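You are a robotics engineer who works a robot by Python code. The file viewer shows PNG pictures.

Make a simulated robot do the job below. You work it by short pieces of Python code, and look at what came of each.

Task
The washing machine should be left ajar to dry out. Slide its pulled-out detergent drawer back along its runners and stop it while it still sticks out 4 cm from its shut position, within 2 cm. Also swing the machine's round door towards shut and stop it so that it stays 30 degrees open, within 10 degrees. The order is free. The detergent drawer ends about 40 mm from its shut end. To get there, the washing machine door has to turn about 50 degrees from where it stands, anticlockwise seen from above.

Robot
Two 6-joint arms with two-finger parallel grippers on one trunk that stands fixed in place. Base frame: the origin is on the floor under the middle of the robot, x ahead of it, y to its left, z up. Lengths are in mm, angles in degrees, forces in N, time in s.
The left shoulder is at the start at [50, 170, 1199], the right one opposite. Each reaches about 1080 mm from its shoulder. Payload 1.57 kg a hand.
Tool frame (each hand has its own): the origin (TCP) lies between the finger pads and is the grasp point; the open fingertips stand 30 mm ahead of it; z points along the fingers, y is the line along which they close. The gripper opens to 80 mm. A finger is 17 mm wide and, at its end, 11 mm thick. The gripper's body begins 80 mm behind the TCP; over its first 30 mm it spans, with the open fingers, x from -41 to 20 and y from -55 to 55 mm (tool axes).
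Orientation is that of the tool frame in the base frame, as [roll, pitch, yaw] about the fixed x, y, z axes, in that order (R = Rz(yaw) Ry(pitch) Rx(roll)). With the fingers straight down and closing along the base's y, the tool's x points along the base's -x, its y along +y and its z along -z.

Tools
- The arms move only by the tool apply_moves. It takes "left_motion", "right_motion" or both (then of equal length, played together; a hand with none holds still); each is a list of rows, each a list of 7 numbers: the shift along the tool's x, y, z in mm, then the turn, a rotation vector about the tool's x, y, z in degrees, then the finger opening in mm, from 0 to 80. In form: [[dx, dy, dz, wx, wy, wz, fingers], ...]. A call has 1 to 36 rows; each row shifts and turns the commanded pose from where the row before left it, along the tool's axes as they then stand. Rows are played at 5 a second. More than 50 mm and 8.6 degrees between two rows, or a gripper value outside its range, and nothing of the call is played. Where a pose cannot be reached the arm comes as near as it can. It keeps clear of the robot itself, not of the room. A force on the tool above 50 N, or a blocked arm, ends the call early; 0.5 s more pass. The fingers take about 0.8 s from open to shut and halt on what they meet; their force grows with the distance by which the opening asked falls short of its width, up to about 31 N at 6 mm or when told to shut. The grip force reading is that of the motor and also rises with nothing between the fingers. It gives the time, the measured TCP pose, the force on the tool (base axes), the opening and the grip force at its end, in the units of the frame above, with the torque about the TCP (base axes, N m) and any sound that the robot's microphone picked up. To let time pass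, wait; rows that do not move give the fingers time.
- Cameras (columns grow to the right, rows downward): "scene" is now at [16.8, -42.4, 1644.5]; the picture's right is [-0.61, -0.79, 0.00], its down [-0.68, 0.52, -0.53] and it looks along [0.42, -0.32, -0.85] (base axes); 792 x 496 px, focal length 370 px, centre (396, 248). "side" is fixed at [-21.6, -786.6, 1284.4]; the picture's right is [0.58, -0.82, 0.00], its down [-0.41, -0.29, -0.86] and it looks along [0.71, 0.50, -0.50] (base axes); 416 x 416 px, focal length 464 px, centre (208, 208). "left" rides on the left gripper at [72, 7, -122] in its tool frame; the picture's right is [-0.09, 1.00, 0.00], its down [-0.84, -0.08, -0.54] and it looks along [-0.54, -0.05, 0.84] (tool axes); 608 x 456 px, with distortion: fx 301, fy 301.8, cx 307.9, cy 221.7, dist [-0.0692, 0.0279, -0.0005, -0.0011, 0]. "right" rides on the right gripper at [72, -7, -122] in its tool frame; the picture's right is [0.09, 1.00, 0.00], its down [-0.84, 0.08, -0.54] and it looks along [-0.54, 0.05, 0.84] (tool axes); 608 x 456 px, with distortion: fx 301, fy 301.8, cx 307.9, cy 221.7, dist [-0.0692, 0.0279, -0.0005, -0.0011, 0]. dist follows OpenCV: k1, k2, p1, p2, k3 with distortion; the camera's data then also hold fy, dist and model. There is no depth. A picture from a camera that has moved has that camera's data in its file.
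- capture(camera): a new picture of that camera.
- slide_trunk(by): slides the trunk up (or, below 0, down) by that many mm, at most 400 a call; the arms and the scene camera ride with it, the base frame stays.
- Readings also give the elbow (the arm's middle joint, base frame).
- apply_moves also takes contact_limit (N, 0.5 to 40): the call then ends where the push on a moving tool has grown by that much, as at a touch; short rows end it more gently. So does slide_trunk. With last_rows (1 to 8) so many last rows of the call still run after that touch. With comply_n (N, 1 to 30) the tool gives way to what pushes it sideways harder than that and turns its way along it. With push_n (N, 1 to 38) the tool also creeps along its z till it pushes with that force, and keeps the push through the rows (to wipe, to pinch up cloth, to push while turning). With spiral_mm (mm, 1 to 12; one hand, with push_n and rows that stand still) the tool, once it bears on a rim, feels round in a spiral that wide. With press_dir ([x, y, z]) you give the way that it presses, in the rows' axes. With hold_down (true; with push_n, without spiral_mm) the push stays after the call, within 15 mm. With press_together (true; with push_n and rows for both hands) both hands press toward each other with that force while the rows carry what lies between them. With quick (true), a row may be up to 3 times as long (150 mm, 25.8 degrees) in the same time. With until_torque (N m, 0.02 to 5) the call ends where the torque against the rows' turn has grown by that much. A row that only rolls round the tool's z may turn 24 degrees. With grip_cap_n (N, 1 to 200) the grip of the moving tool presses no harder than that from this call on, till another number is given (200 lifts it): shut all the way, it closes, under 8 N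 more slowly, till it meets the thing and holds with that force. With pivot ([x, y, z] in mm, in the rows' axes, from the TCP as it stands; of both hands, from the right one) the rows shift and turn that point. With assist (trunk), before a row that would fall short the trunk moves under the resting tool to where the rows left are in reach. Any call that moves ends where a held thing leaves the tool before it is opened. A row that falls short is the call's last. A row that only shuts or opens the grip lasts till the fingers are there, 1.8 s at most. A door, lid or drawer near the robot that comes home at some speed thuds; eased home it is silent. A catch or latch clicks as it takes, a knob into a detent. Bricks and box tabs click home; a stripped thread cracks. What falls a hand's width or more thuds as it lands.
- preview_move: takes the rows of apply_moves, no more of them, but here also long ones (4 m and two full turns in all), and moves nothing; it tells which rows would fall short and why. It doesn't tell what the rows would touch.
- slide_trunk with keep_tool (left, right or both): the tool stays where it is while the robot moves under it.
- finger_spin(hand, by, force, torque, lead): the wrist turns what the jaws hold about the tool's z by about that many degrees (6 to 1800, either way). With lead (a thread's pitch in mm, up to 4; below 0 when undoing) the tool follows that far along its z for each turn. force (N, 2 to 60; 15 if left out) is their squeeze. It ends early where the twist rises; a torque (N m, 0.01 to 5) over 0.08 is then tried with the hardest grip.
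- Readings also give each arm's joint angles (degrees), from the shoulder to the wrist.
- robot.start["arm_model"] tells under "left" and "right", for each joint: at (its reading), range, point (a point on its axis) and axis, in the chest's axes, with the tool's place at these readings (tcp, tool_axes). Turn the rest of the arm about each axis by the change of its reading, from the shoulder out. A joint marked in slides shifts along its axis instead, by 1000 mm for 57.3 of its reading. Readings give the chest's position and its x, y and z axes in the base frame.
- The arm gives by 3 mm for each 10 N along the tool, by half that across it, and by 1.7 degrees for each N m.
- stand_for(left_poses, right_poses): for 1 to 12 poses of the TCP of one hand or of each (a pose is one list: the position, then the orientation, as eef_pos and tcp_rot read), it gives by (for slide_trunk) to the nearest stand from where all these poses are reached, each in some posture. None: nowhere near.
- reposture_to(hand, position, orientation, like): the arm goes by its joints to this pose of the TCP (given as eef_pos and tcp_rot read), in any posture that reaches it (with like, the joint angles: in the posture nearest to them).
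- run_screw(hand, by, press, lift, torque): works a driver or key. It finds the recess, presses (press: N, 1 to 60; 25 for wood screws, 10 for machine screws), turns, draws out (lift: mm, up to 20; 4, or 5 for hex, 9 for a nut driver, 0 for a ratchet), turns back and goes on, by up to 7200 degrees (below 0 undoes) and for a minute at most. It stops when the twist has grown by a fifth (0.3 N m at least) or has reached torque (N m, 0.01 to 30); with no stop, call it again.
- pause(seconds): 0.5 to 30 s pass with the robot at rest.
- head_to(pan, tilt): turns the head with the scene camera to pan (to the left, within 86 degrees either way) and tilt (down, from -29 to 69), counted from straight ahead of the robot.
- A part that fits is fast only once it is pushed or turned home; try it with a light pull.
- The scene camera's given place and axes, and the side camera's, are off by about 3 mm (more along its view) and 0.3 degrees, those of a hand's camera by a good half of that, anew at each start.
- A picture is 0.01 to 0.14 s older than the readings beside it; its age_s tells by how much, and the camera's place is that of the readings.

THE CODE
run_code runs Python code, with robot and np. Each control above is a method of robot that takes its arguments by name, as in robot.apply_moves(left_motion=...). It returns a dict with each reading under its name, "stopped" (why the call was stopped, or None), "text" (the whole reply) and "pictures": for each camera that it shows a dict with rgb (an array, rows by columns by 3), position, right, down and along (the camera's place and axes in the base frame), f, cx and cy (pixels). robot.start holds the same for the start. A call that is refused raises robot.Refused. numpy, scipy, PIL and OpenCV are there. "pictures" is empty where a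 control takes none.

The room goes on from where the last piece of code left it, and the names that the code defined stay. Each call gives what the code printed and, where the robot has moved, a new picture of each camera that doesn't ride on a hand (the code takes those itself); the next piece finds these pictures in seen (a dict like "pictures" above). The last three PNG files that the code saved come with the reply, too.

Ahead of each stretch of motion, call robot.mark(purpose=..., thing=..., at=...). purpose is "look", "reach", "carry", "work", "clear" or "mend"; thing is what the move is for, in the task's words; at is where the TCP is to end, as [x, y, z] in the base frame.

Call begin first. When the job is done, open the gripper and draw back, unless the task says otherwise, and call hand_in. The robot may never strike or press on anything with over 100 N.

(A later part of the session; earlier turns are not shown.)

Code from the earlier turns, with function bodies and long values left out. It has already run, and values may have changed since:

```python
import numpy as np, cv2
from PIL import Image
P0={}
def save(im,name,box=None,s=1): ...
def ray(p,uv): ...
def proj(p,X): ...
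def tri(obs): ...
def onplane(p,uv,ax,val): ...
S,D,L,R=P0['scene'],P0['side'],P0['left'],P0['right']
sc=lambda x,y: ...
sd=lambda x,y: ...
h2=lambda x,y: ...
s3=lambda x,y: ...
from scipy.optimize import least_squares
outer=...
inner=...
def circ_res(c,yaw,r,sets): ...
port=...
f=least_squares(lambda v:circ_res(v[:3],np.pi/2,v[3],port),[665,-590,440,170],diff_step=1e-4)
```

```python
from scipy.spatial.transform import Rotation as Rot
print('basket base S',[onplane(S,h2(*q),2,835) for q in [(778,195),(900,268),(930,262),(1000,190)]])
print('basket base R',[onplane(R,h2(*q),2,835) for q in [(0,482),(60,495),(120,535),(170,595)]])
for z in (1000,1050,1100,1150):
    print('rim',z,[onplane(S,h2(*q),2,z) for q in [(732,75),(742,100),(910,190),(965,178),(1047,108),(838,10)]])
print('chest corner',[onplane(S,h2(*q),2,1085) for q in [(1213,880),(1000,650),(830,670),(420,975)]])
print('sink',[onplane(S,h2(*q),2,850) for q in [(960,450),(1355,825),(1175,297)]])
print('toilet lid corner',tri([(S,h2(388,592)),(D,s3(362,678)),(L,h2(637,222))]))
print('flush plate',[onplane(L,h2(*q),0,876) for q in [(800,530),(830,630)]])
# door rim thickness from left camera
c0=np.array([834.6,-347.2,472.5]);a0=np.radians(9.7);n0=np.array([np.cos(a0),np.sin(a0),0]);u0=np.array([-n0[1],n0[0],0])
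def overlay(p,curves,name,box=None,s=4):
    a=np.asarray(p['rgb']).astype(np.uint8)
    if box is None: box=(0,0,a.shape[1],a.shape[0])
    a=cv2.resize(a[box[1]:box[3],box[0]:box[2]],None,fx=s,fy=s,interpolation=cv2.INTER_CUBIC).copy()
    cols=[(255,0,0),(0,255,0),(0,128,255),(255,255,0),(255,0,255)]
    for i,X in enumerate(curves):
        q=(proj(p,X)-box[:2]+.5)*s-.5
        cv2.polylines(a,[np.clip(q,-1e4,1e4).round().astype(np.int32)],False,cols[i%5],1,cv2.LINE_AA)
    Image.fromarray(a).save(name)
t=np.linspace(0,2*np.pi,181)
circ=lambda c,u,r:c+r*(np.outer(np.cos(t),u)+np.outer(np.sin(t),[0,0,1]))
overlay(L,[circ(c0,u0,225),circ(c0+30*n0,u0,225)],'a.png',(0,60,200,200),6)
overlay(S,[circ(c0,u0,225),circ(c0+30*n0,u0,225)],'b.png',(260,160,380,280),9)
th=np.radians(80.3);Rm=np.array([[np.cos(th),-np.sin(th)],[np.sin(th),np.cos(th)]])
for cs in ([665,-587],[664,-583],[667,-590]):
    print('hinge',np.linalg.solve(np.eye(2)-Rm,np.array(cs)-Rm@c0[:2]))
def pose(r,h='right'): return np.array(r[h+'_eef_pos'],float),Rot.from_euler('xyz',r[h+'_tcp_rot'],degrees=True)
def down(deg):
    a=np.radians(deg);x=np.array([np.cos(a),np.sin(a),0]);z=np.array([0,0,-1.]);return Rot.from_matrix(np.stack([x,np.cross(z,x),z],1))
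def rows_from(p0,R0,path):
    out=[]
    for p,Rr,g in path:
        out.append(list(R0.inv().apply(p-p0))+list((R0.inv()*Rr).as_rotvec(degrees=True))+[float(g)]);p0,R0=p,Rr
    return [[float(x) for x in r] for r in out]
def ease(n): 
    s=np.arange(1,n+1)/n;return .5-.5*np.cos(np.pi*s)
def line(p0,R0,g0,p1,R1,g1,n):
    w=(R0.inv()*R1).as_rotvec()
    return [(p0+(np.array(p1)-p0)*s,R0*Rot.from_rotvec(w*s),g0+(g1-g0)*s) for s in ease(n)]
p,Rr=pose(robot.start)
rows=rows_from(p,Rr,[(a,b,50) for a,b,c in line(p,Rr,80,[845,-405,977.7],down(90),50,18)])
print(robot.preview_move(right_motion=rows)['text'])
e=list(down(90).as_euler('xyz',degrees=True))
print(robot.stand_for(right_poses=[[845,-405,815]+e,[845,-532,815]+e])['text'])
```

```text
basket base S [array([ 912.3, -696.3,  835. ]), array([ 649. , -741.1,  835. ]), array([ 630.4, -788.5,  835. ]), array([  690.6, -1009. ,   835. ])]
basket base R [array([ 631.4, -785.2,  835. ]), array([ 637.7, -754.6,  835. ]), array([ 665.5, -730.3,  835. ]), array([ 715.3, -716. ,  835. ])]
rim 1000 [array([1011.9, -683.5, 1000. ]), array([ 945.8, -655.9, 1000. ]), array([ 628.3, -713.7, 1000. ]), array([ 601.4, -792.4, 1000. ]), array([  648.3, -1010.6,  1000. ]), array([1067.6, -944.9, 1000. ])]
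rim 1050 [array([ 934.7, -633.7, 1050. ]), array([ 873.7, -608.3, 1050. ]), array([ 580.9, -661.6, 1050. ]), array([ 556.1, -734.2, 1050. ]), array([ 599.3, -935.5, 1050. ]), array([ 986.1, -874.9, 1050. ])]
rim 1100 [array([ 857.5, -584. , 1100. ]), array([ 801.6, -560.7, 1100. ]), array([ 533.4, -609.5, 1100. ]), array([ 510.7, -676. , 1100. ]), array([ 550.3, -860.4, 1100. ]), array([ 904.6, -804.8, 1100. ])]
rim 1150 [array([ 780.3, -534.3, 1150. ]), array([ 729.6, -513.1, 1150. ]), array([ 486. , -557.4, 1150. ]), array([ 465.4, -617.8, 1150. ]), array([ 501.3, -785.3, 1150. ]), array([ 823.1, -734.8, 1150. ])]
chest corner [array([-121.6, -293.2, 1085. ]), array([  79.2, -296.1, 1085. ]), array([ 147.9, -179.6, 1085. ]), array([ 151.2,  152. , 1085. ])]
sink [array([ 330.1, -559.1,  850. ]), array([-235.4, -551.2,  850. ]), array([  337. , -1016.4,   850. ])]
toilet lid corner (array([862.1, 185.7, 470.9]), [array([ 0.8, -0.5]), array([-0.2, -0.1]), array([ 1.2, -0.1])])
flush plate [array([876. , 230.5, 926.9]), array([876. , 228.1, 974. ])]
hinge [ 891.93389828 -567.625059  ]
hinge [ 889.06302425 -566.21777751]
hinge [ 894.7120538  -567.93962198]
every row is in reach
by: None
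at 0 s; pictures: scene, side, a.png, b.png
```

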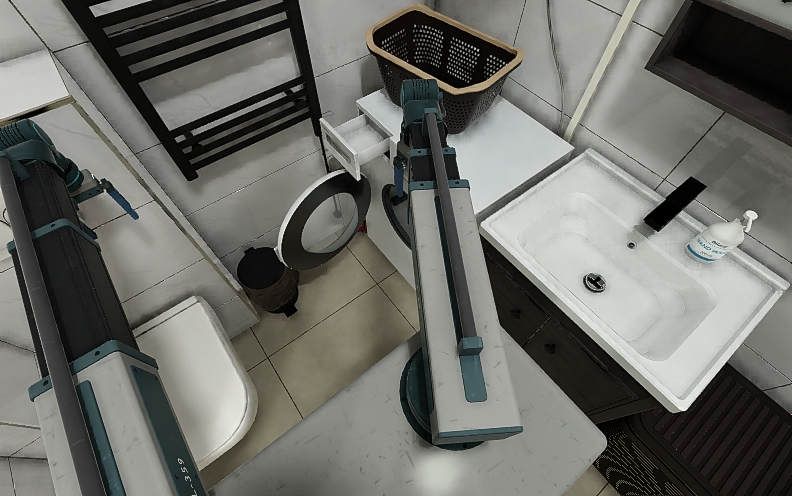

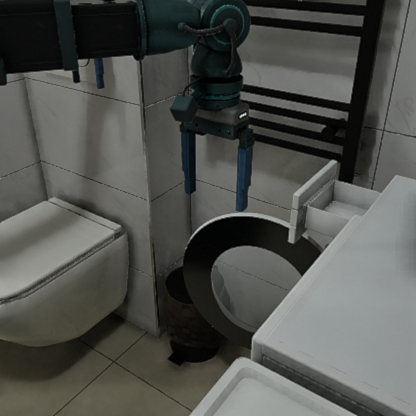

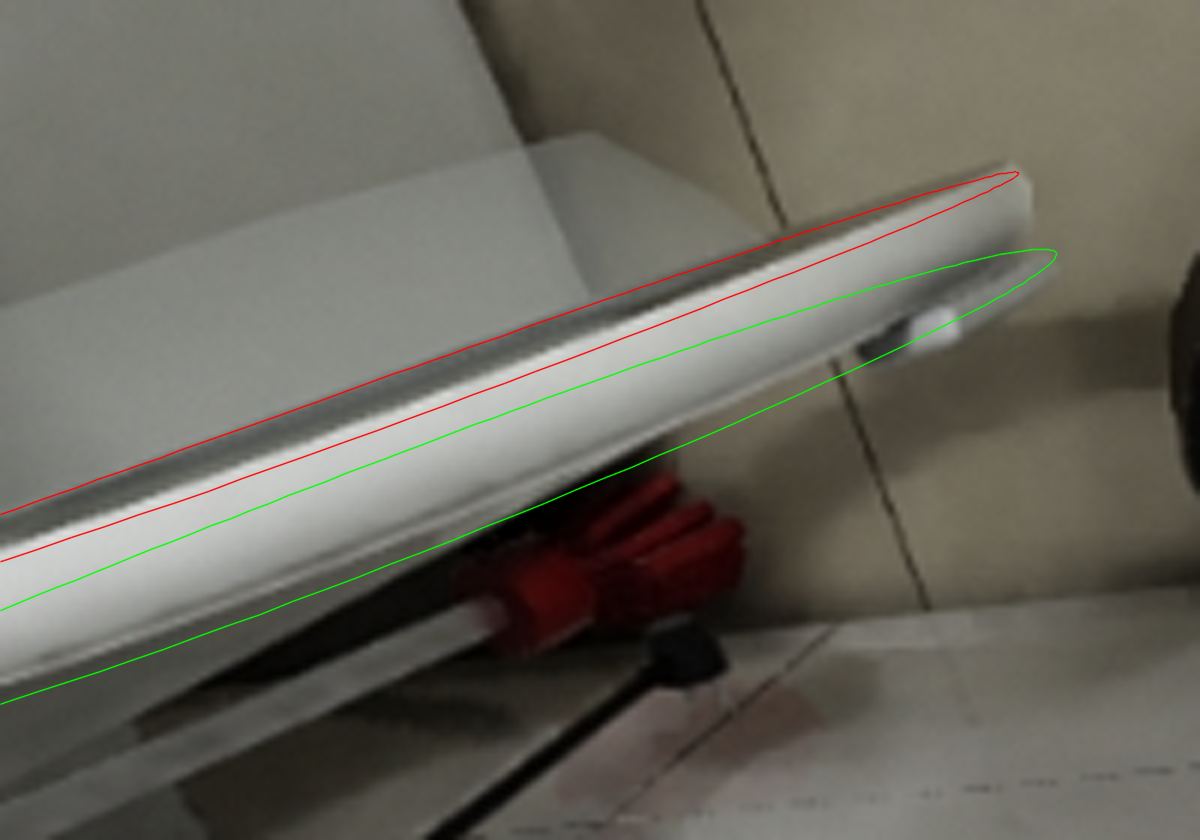

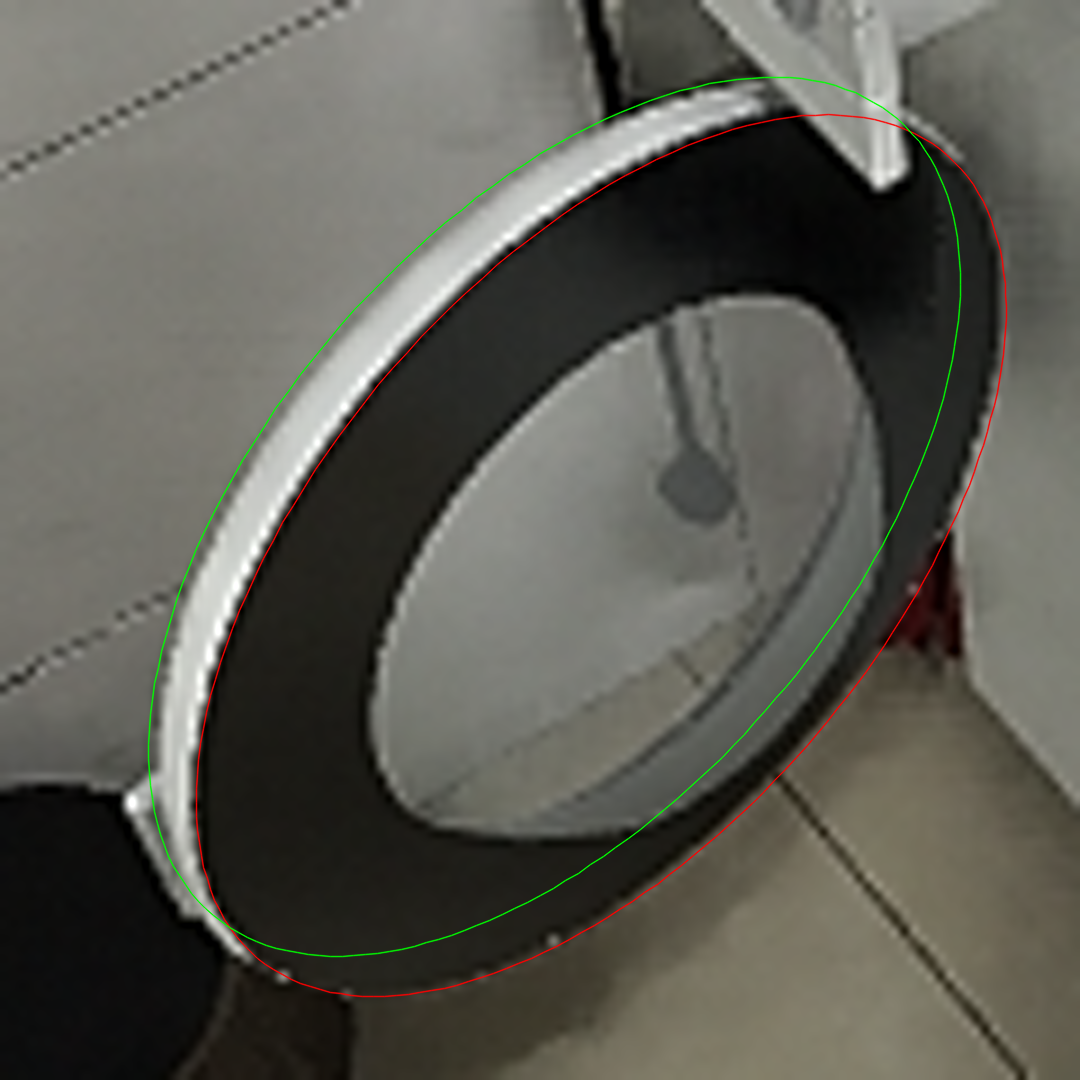

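```python
for x in (850,840,830,820):
    path=[(np.array([x,-405,977.7]),down(90),50),(np.array([x,-535,977.7]),down(90),50)]
    print(x,robot.preview_move(right_motion=rows_from(p,Rr,path))['text'], robot.stand_for(right_poses=[[x,-405,815]+e,[x,-532,815]+e])['text'])
H=np.array([892,-567.5,0])
G=c0+11*n0+70*u0;print(G)
def about(P,deg,H=H): return H+Rot.from_euler('z',deg,degrees=True).apply(P-H)
G2=G.copy();G2[2]=977.7
path=[(about(G2,a),down(99.7+a),50) for a in (0,10,20,30,40,50)]
print([q[0].round() for q in path])
print(robot.preview_move(right_motion=rows_from(p,Rr,path))['text'])
```

```text
850 right hand would fall short: row 2 (row 2: joint 2, 3 at its end (1 is at the shoulder); short by 11.0 mm and 0.0 degrees; no clear posture reaches the last pose from here; with assist the robot looks for a place from which the rows are in reach) by: None
840 every row is in reach by: None
830 every row is in reach by: None
820 every row is in reach by: None
[ 833.64848159 -276.34737399  472.5       ]
[array([ 834., -276.,  978.]), array([ 784., -291.,  978.]), array([ 738., -314.,  978.]), array([ 696., -345.,  978.]), array([ 660., -382.,  978.]), array([ 631., -425.,  978.])]
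every row is in reach
at 0 s; pictures: scene, side
```

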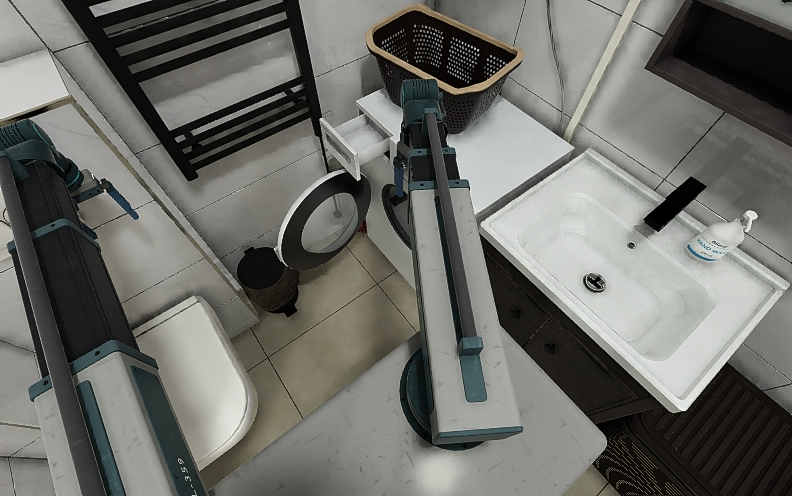

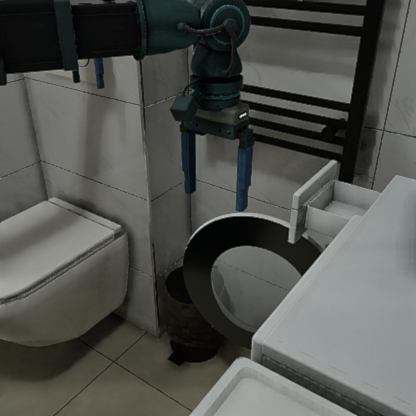

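```python
robot.mark(purpose='reach',thing='detergent drawer',at=[832,-412,812])
rows=rows_from(p,Rr,[(a,b,60) for a,b,c in line(p,Rr,80,[832,-412,977.7],down(90),60,17)])
r=robot.apply_moves(right_motion=rows);print(r['text'])
R1=robot.capture(camera='right')['pictures']['right'];save(R1,'c.png',None,2)
```

```text
t: 3.8
left_eef_pos: [794.2, 170.2, 977.1]
left_tcp_rot: [179.8, 0.1, -179.9]
left_wrist_force: [-0.3, -0.1, 0.3]
left_ft_torque: [-0.01, -0.01, -0.01]
left_gripper_width: 80.0
left_grasp_force: 0.1
left_joint angles: [0.0, 0.0, 11.6, 7.9, 0.0, -89.8, 0.0]
left_elbow: [689.6, 169.2, 1200.5]
right_eef_pos: [832.7, -410.0, 976.2]
right_tcp_rot: [179.9, -0.1, 90.0]
right_wrist_force: [-0.4, -1.0, -0.8]
right_ft_torque: [-0.01, 0.0, -0.03]
right_gripper_width: 60.0
right_grasp_force: 0.0
right_joint angles: [17.2, 0.0, 11.9, 11.9, 0.2, -89.7, 72.9]
right_elbow: [733.2, -386.5, 1199.4]
right joints allow a turn about the tool's z of: [100.0, -240.0]
trunk travel left (down, up): [-704.0, 266.0]
chest position: [1.1, -1.3, 1197.7]
chest axes: [[1.0, 0.0, -0.0018], [0.0, 1.0, 0.0003], [0.0018, -0.0003, 1.0]]
head pan, tilt: [-37.4, 58.2]
at 4 s; pictures: scene, side, c.png
```

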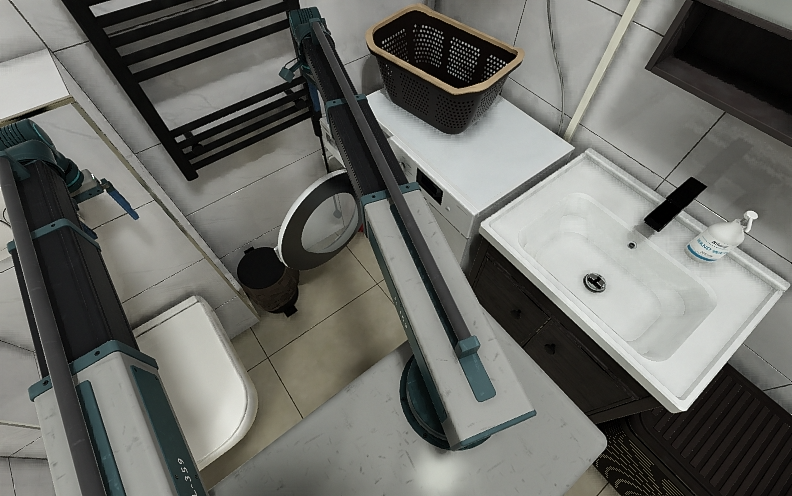

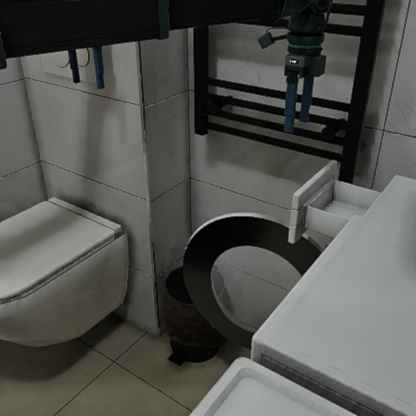

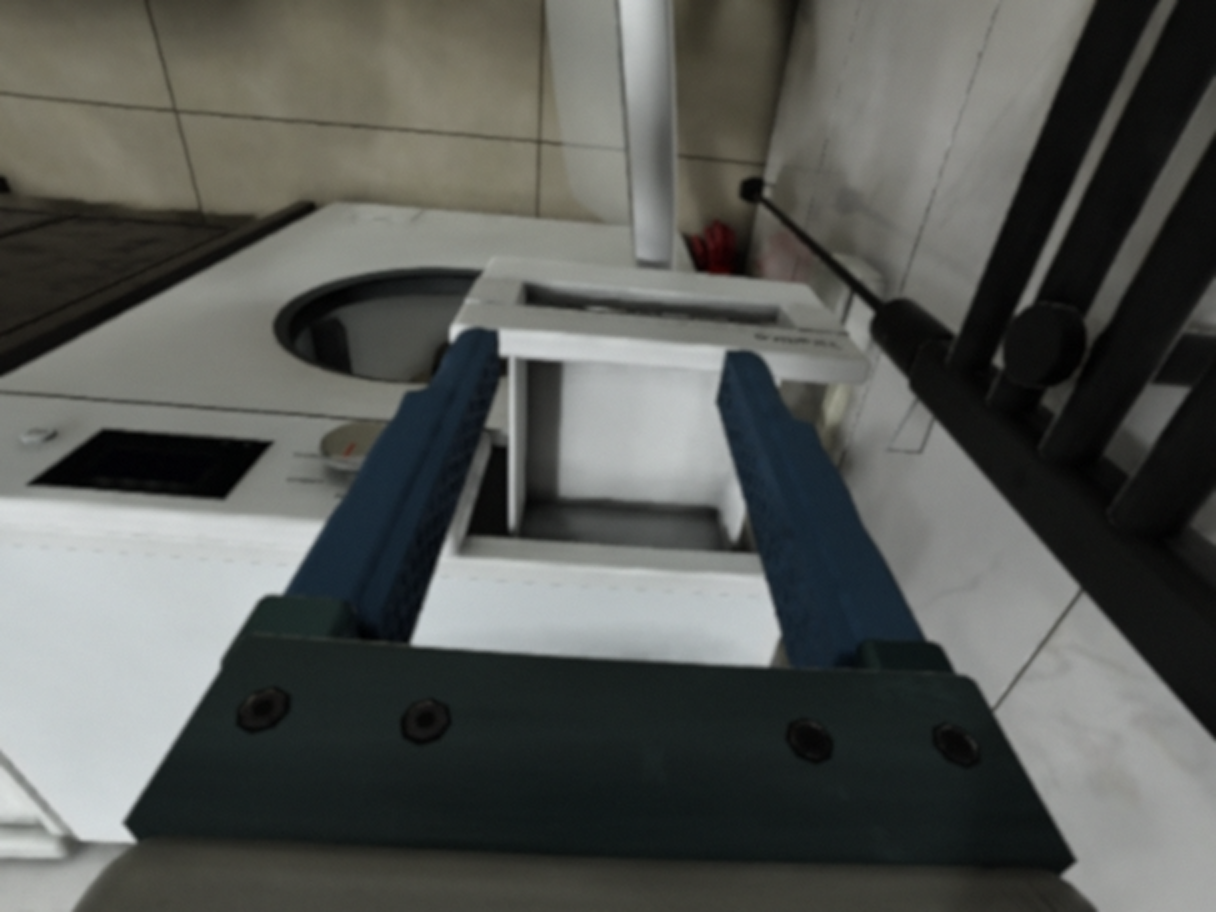

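```python
S1=seen['scene']
print('near top front',tri([(S,sc(457,379)),(D,sd(534,262)),(R1,h2(452,324))]))
print('far top front',tri([(S,sc(320,237)),(D,sd(688,120)),(R1,h2(868,362))]))
print('near bot front',tri([(S,sc(470,484)),(D,sd(513,448)),(R,h2(584,547)),(R1,h2(492,257))]))
print('panel corner',tri([(S,sc(600,312)),(D,sd(778,341)),(R1,h2(463,528))]))
print('panel top edge',onplane(R1,h2(0,497),2,831),onplane(R1,h2(300,518),2,831),'recess back',onplane(R1,h2(456,556),2,833),onplane(R1,h2(760,575),2,833))
print('panel bottom edge',onplane(R1,h2(0,392),2,712),onplane(R1,h2(380,420),2,712))
print('face back edge',onplane(R1,h2(600,362),2,831),'front edge',onplane(R1,h2(600,337),2,831))
print('recess',onplane(R1,h2(522,283),1,-450),onplane(R1,h2(517,305),1,-450),onplane(R1,h2(795,328),1,-450))
overlay(R1,[circ(c0,u0,225),circ(c0+24*n0,u0,225),np.array([[760,-450,831],[961,-450,831],[961,-450,713],[760,-450,713],[760,-450,831]]),np.array([[x,-580,831] for x in range(550,760,10)]+[[x,-580,713] for x in range(750,450,-10)])],'a.png',None,2)
```

```text
near top front (array([ 759.4, -449.9,  831.2]), [array([0.3, 0.4]), array([ 0.1, -0.6]), array([ 0.7, -0.1])])
far top front (array([ 960.5, -449.8,  834.6]), [array([0.1, 0.1]), array([-0.1,  0. ]), array([0.4, 0.3])])
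near bot front (array([ 758.3, -449.9,  715.3]), [array([0.6, 0.1]), array([0.1, 0.1]), array([0.6, 0.9]), array([ 0.3, -0.7])])
panel corner (array([ 756.5, -580.3,  828.6]), [array([-0.7,  0.3]), array([0.6, 0.3]), array([-0.9,  1.1])])
panel top edge [ 487.8 -579.2  831. ] [ 662.8 -577.9  831. ] recess back [ 753.5 -597.1  833. ] [ 939.6 -596.6  833. ]
panel bottom edge [ 385.9 -582.1  712. ] [ 671.1 -581.1  712. ]
face back edge [ 829.9 -463.5  831. ] front edge [ 828.8 -450.5  831. ]
recess [ 783.1 -450.   763.6] [ 785.1 -450.   799.2] [ 933.4 -450.   796.3]
at 4 s; pictures: a.png
```

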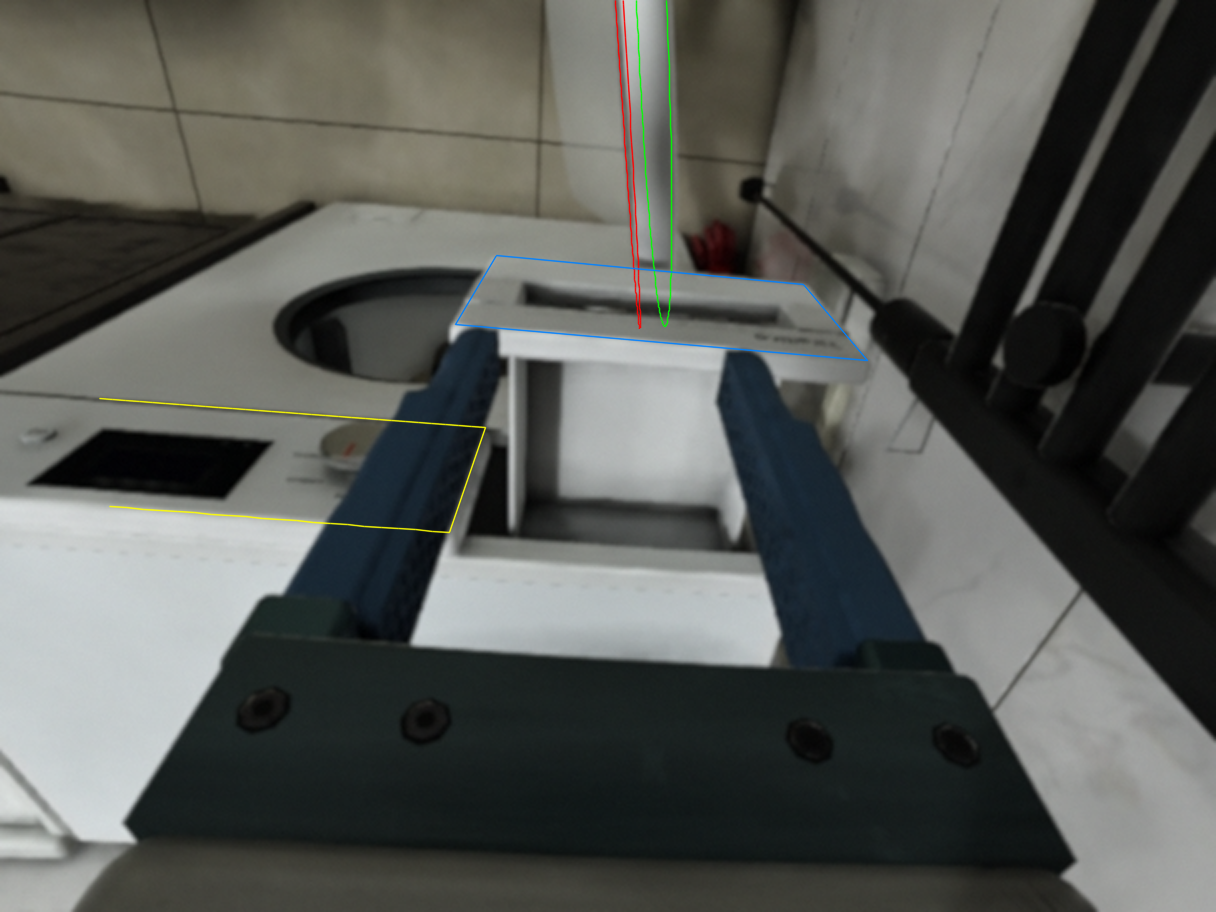

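```python
robot.mark(purpose='reach',thing='detergent drawer',at=[832,-411,816])
r=robot.slide_trunk(by=-160);print(r['text'])
R2=robot.capture(camera='right')['pictures']['right'];save(R2,'c.png',None,2)
L2=robot.capture(camera='left')['pictures']['left'];save(L2,'b.png',None,1)
```

```text
t: 6.2
left_eef_pos: [792.5, 169.9, 816.9]
left_tcp_rot: [179.8, 0.1, -179.9]
left_wrist_force: [-0.3, 0.6, -0.3]
left_ft_torque: [-0.01, -0.02, -0.01]
left_gripper_width: 80.0
left_grasp_force: 0.0
left_joint angles: [0.0, 0.0, 11.6, 7.9, 0.0, -89.8, 0.0]
left_elbow: [690.1, 170.0, 1037.7]
right_eef_pos: [831.8, -410.9, 816.2]
right_tcp_rot: [179.8, -0.1, 90.0]
right_wrist_force: [-0.2, 0.0, 0.3]
right_ft_torque: [0.0, 0.0, -0.01]
right_gripper_width: 60.0
right_grasp_force: 0.1
right_joint angles: [17.1, 0.0, 11.9, 11.9, 0.2, -89.7, 72.8]
right_elbow: [733.9, -381.3, 1037.4]
trunk travel left (down, up): [-544.0, 426.0]
chest position: [1.4, 0.6, 1037.9]
chest axes: [[1.0, 0.0, -0.0018], [0.0, 1.0, 0.0004], [0.0018, -0.0004, 1.0]]
head pan, tilt: [-37.4, 58.2]
at 6 s; pictures: scene, side, c.png, b.png
```

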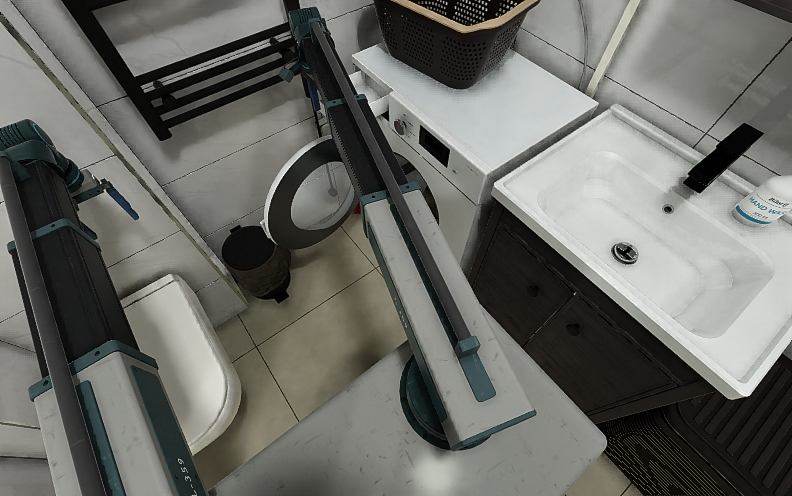

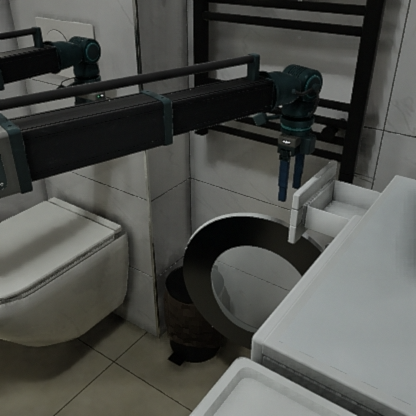

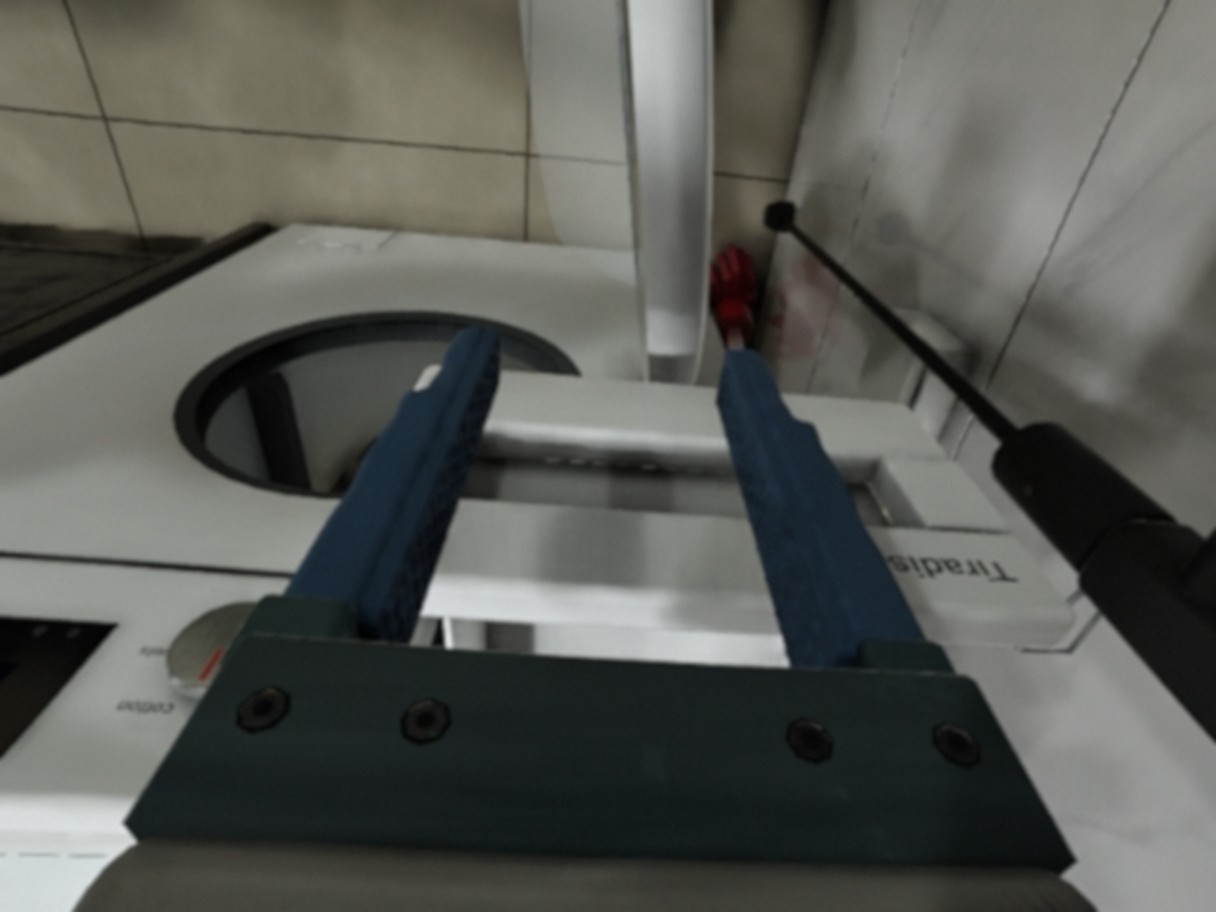

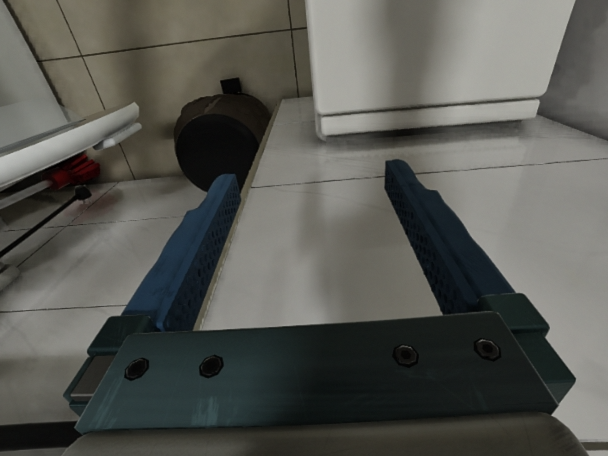

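```python
S2=seen['scene']
print('basket rim corner',tri([(S1,(455,94)),(S2,(465,31))]))
p,Rr=pose(r)
push=rows_from(p,down(90),line(p,down(90),60,[p[0],-532.5,p[2]],down(90),60,20))
print(robot.preview_move(right_motion=push)['text'])
save(S2,'a.png',(330,0,550,160),5);save(S1,'b.png',(330,0,550,160),5)
```

```text
basket rim corner (array([ 596.4, -678.7, 1035.8]), [array([0.1, 0. ]), array([-0.2,  0. ])])
every row is in reach
at 6 s; pictures: scene, side, a.png, b.png
```

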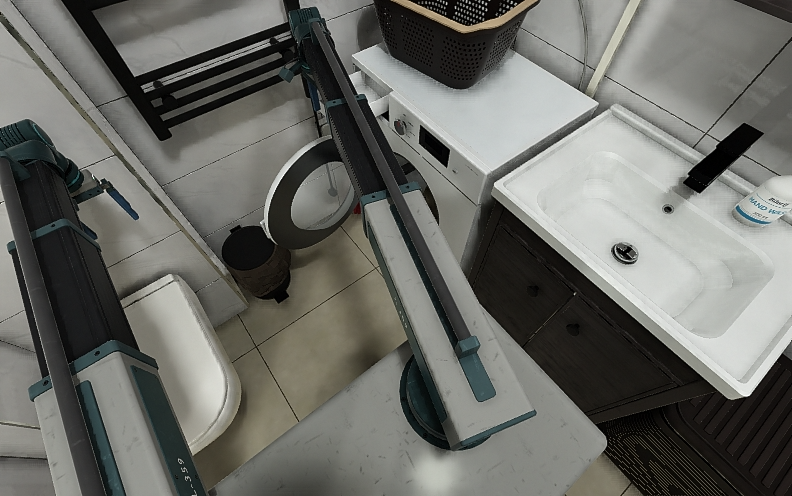

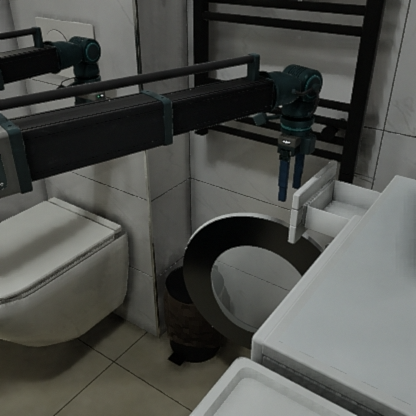

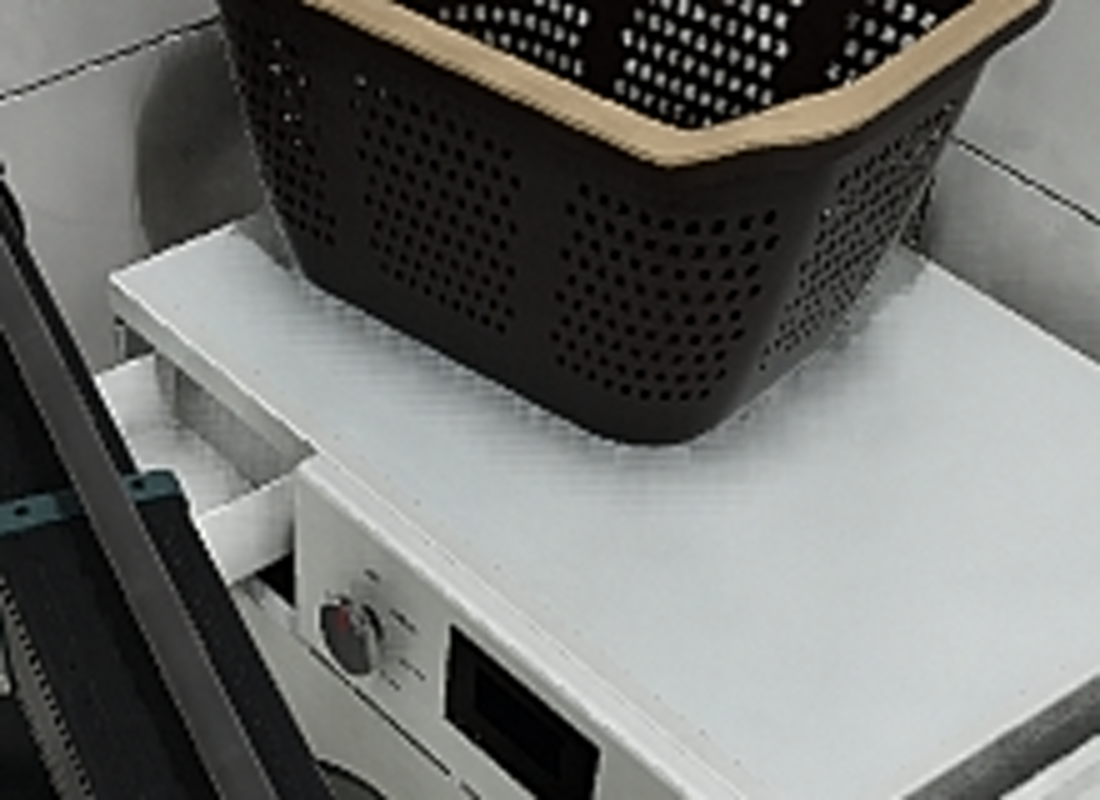

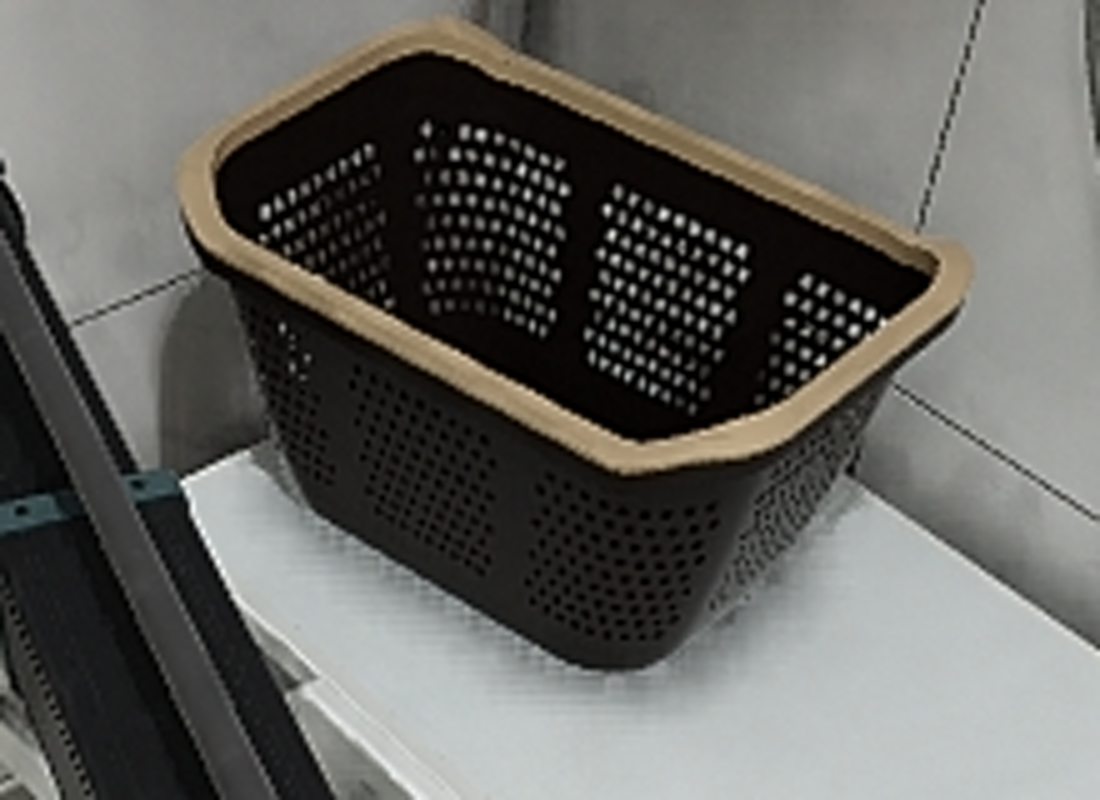

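```python
robot.mark(purpose='work',thing='detergent drawer',at=[832,-532.5,816])
r=robot.apply_moves(right_motion=push,contact_limit=25);print(r['text'])
R3=robot.capture(camera='right')['pictures']['right'];save(R3,'c.png',None,2)
D3=robot.capture(camera='side')['pictures']['side']
face=lambda y:np.array([[760,y,831],[961,y,834],[961,y,714],[760,y,714],[760,y,831]])
overlay(D3,[face(-541),face(-581)],'a.png',(290,140,416,280),8)
```

```text
t: 12.0
left_eef_pos: [792.5, 169.8, 816.8]
left_tcp_rot: [179.8, 0.1, -179.9]
left_wrist_force: [-0.5, 0.2, 0.1]
left_ft_torque: [-0.02, 0.03, 0.01]
left_gripper_width: 80.0
left_grasp_force: 0.1
left_joint angles: [0.0, 0.0, 11.6, 7.9, 0.0, -89.8, 0.0]
left_elbow: [690.1, 170.0, 1037.7]
right_eef_pos: [832.2, -532.3, 816.1]
right_tcp_rot: [179.9, -0.1, 90.0]
right_wrist_force: [-0.4, 1.8, -0.4]
right_ft_torque: [0.02, -0.02, 0.0]
right_gripper_width: 60.0
right_grasp_force: 0.0
right_joint angles: [24.9, 0.0, 13.2, 13.2, 0.2, -89.7, 65.1]
right_elbow: [740.2, -489.5, 1038.3]
right joints allow a turn about the tool's z of: [100.0, -230.0]
trunk travel left (down, up): [-544.0, 426.0]
chest position: [1.4, 0.6, 1037.8]
chest axes: [[1.0, 0.0, -0.0018], [0.0, 1.0, 0.0004], [0.0018, -0.0004, 1.0]]
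head pan, tilt: [-37.4, 58.2]
at 12 s; pictures: scene, side, c.png, a.png
```

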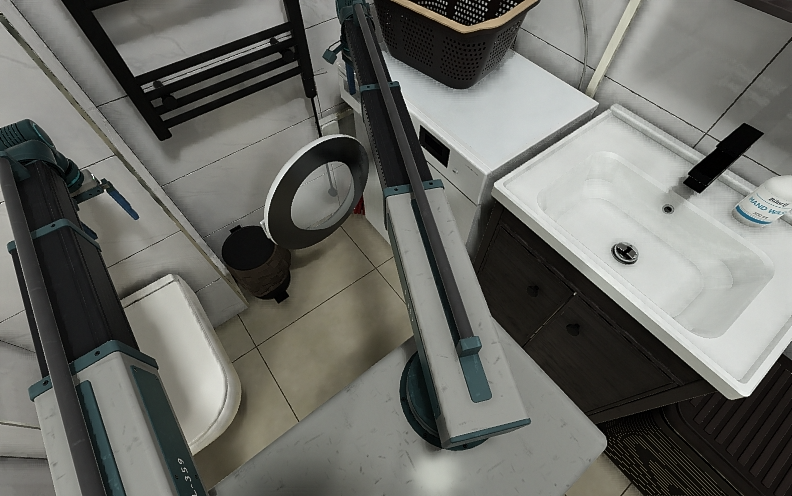

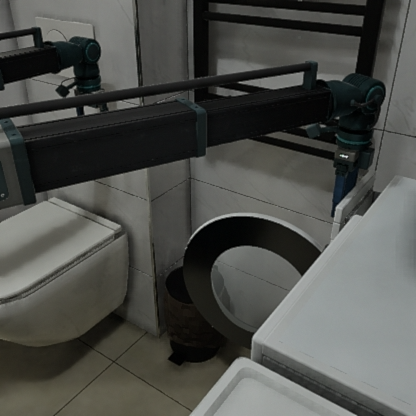

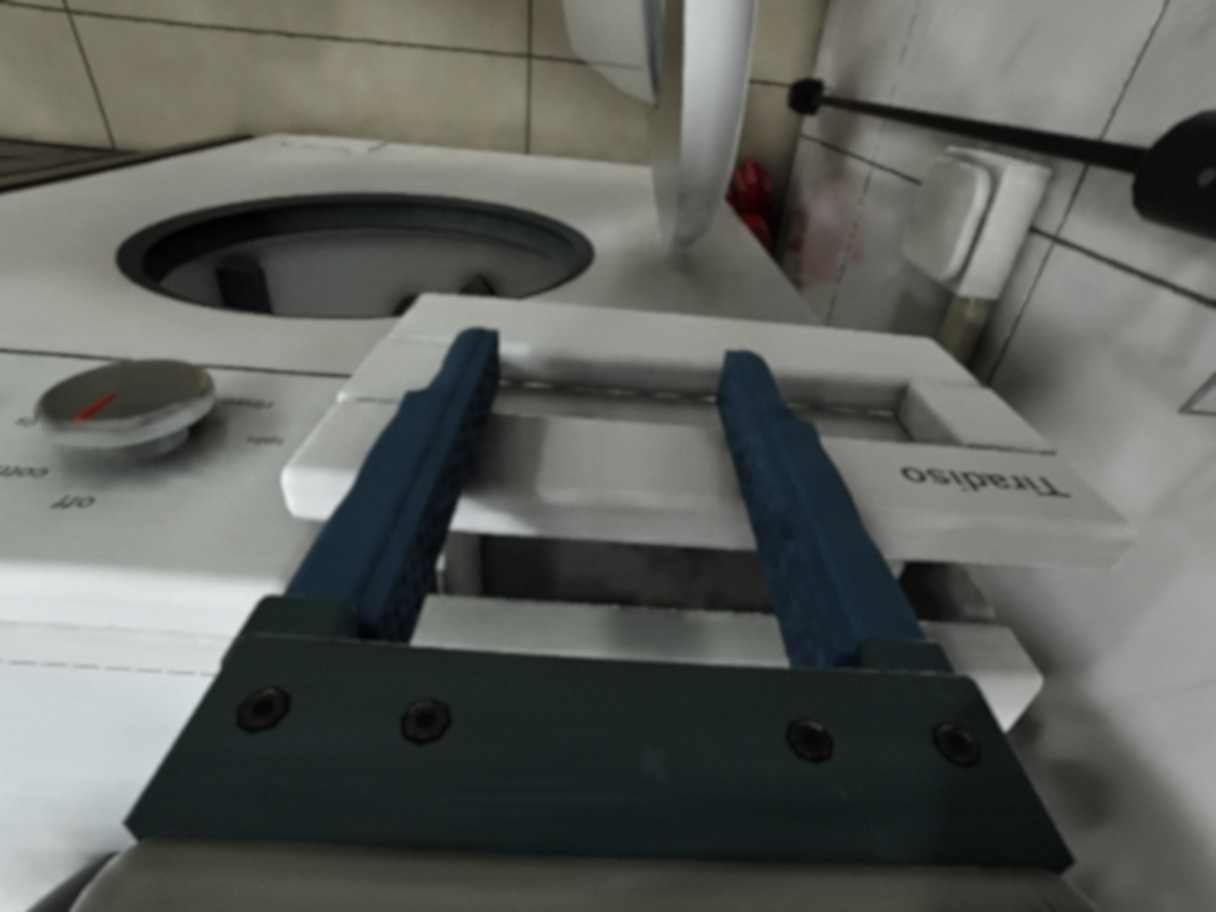

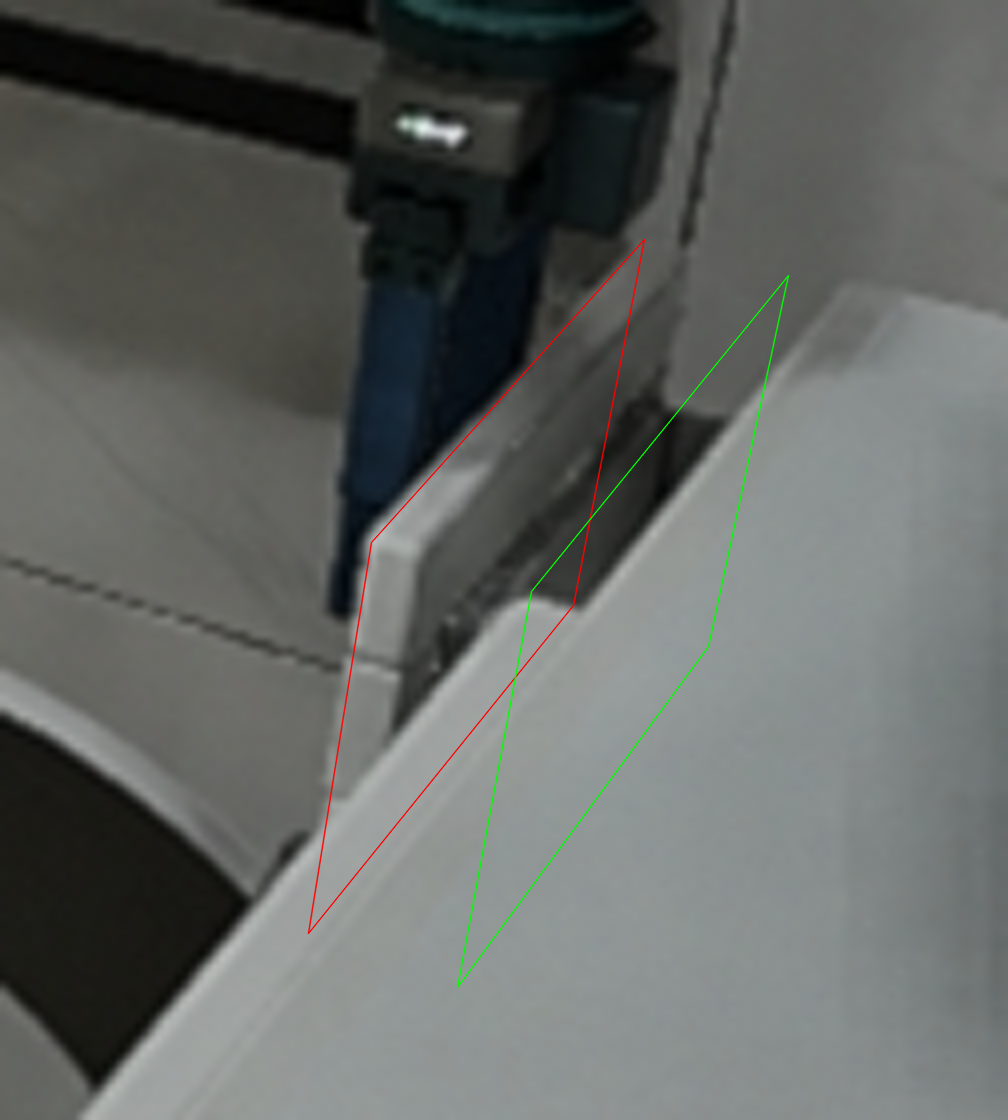

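```python
G=c0+12*n0+65*u0
p,Rr=pose(r)
tgt=np.array([G[0],G[1],p[2]])
rows=rows_from(p,down(90),line(p,down(90),60,tgt,down(99.7),60,11))
print(tgt,robot.preview_move(right_motion=rows)['text'])
robot.mark(purpose='reach',thing='washing machine door',at=[float(G[0]),float(G[1]),666])
r=robot.apply_moves(right_motion=rows);print(r['text'])
R4=robot.capture(camera='right')['pictures']['right']
p,Rr=pose(r)
def fingerbox(p,Rr,z,g):
    out=[]
    for s in (1,-1):
        pts=np.array([[8.5,s*g/2,0],[-8.5,s*g/2,0],[-8.5,s*(g/2+11),0],[8.5,s*(g/2+11),0],[8.5,s*g/2,0]])
        X=Rr.apply(pts)+p;X[:,2]=z;out.append(X)
    return out
overlay(R4,[circ(c0,u0,225),circ(c0+24*n0,u0,225)]+fingerbox(p,Rr,688,60)+[face(-541)],'a.png',None,2)
```

```text
[ 835.47663196 -281.10740195  816.1       ] every row is in reach
t: 14.5
left_eef_pos: [792.5, 170.0, 816.8]
left_tcp_rot: [179.8, 0.1, -179.9]
left_wrist_force: [0.2, 0.4, 0.0]
left_ft_torque: [-0.03, -0.02, 0.01]
left_gripper_width: 80.0
left_grasp_force: 0.1
left_joint angles: [0.0, 0.0, 11.6, 7.9, 0.0, -89.8, 0.0]
left_elbow: [690.1, 170.0, 1037.7]
right_eef_pos: [835.1, -279.4, 816.7]
right_tcp_rot: [179.9, 0.2, 99.7]
right_wrist_force: [1.3, -0.2, 0.2]
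right_ft_torque: [0.03, -0.02, 0.02]
right_gripper_width: 60.0
right_grasp_force: 0.1
right_joint angles: [8.0, 0.0, 11.2, 11.2, -0.2, -89.8, 72.3]
right_elbow: [734.9, -266.8, 1036.0]
right joints allow a turn about the tool's z of: [100.0, -240.0]
trunk travel left (down, up): [-544.0, 426.0]
chest position: [1.4, 0.9, 1037.8]
chest axes: [[1.0, 0.0, -0.0019], [0.0, 1.0, 0.0001], [0.0019, -0.0001, 1.0]]
head pan, tilt: [-37.4, 58.2]
at 15 s; pictures: scene, side, a.png
```

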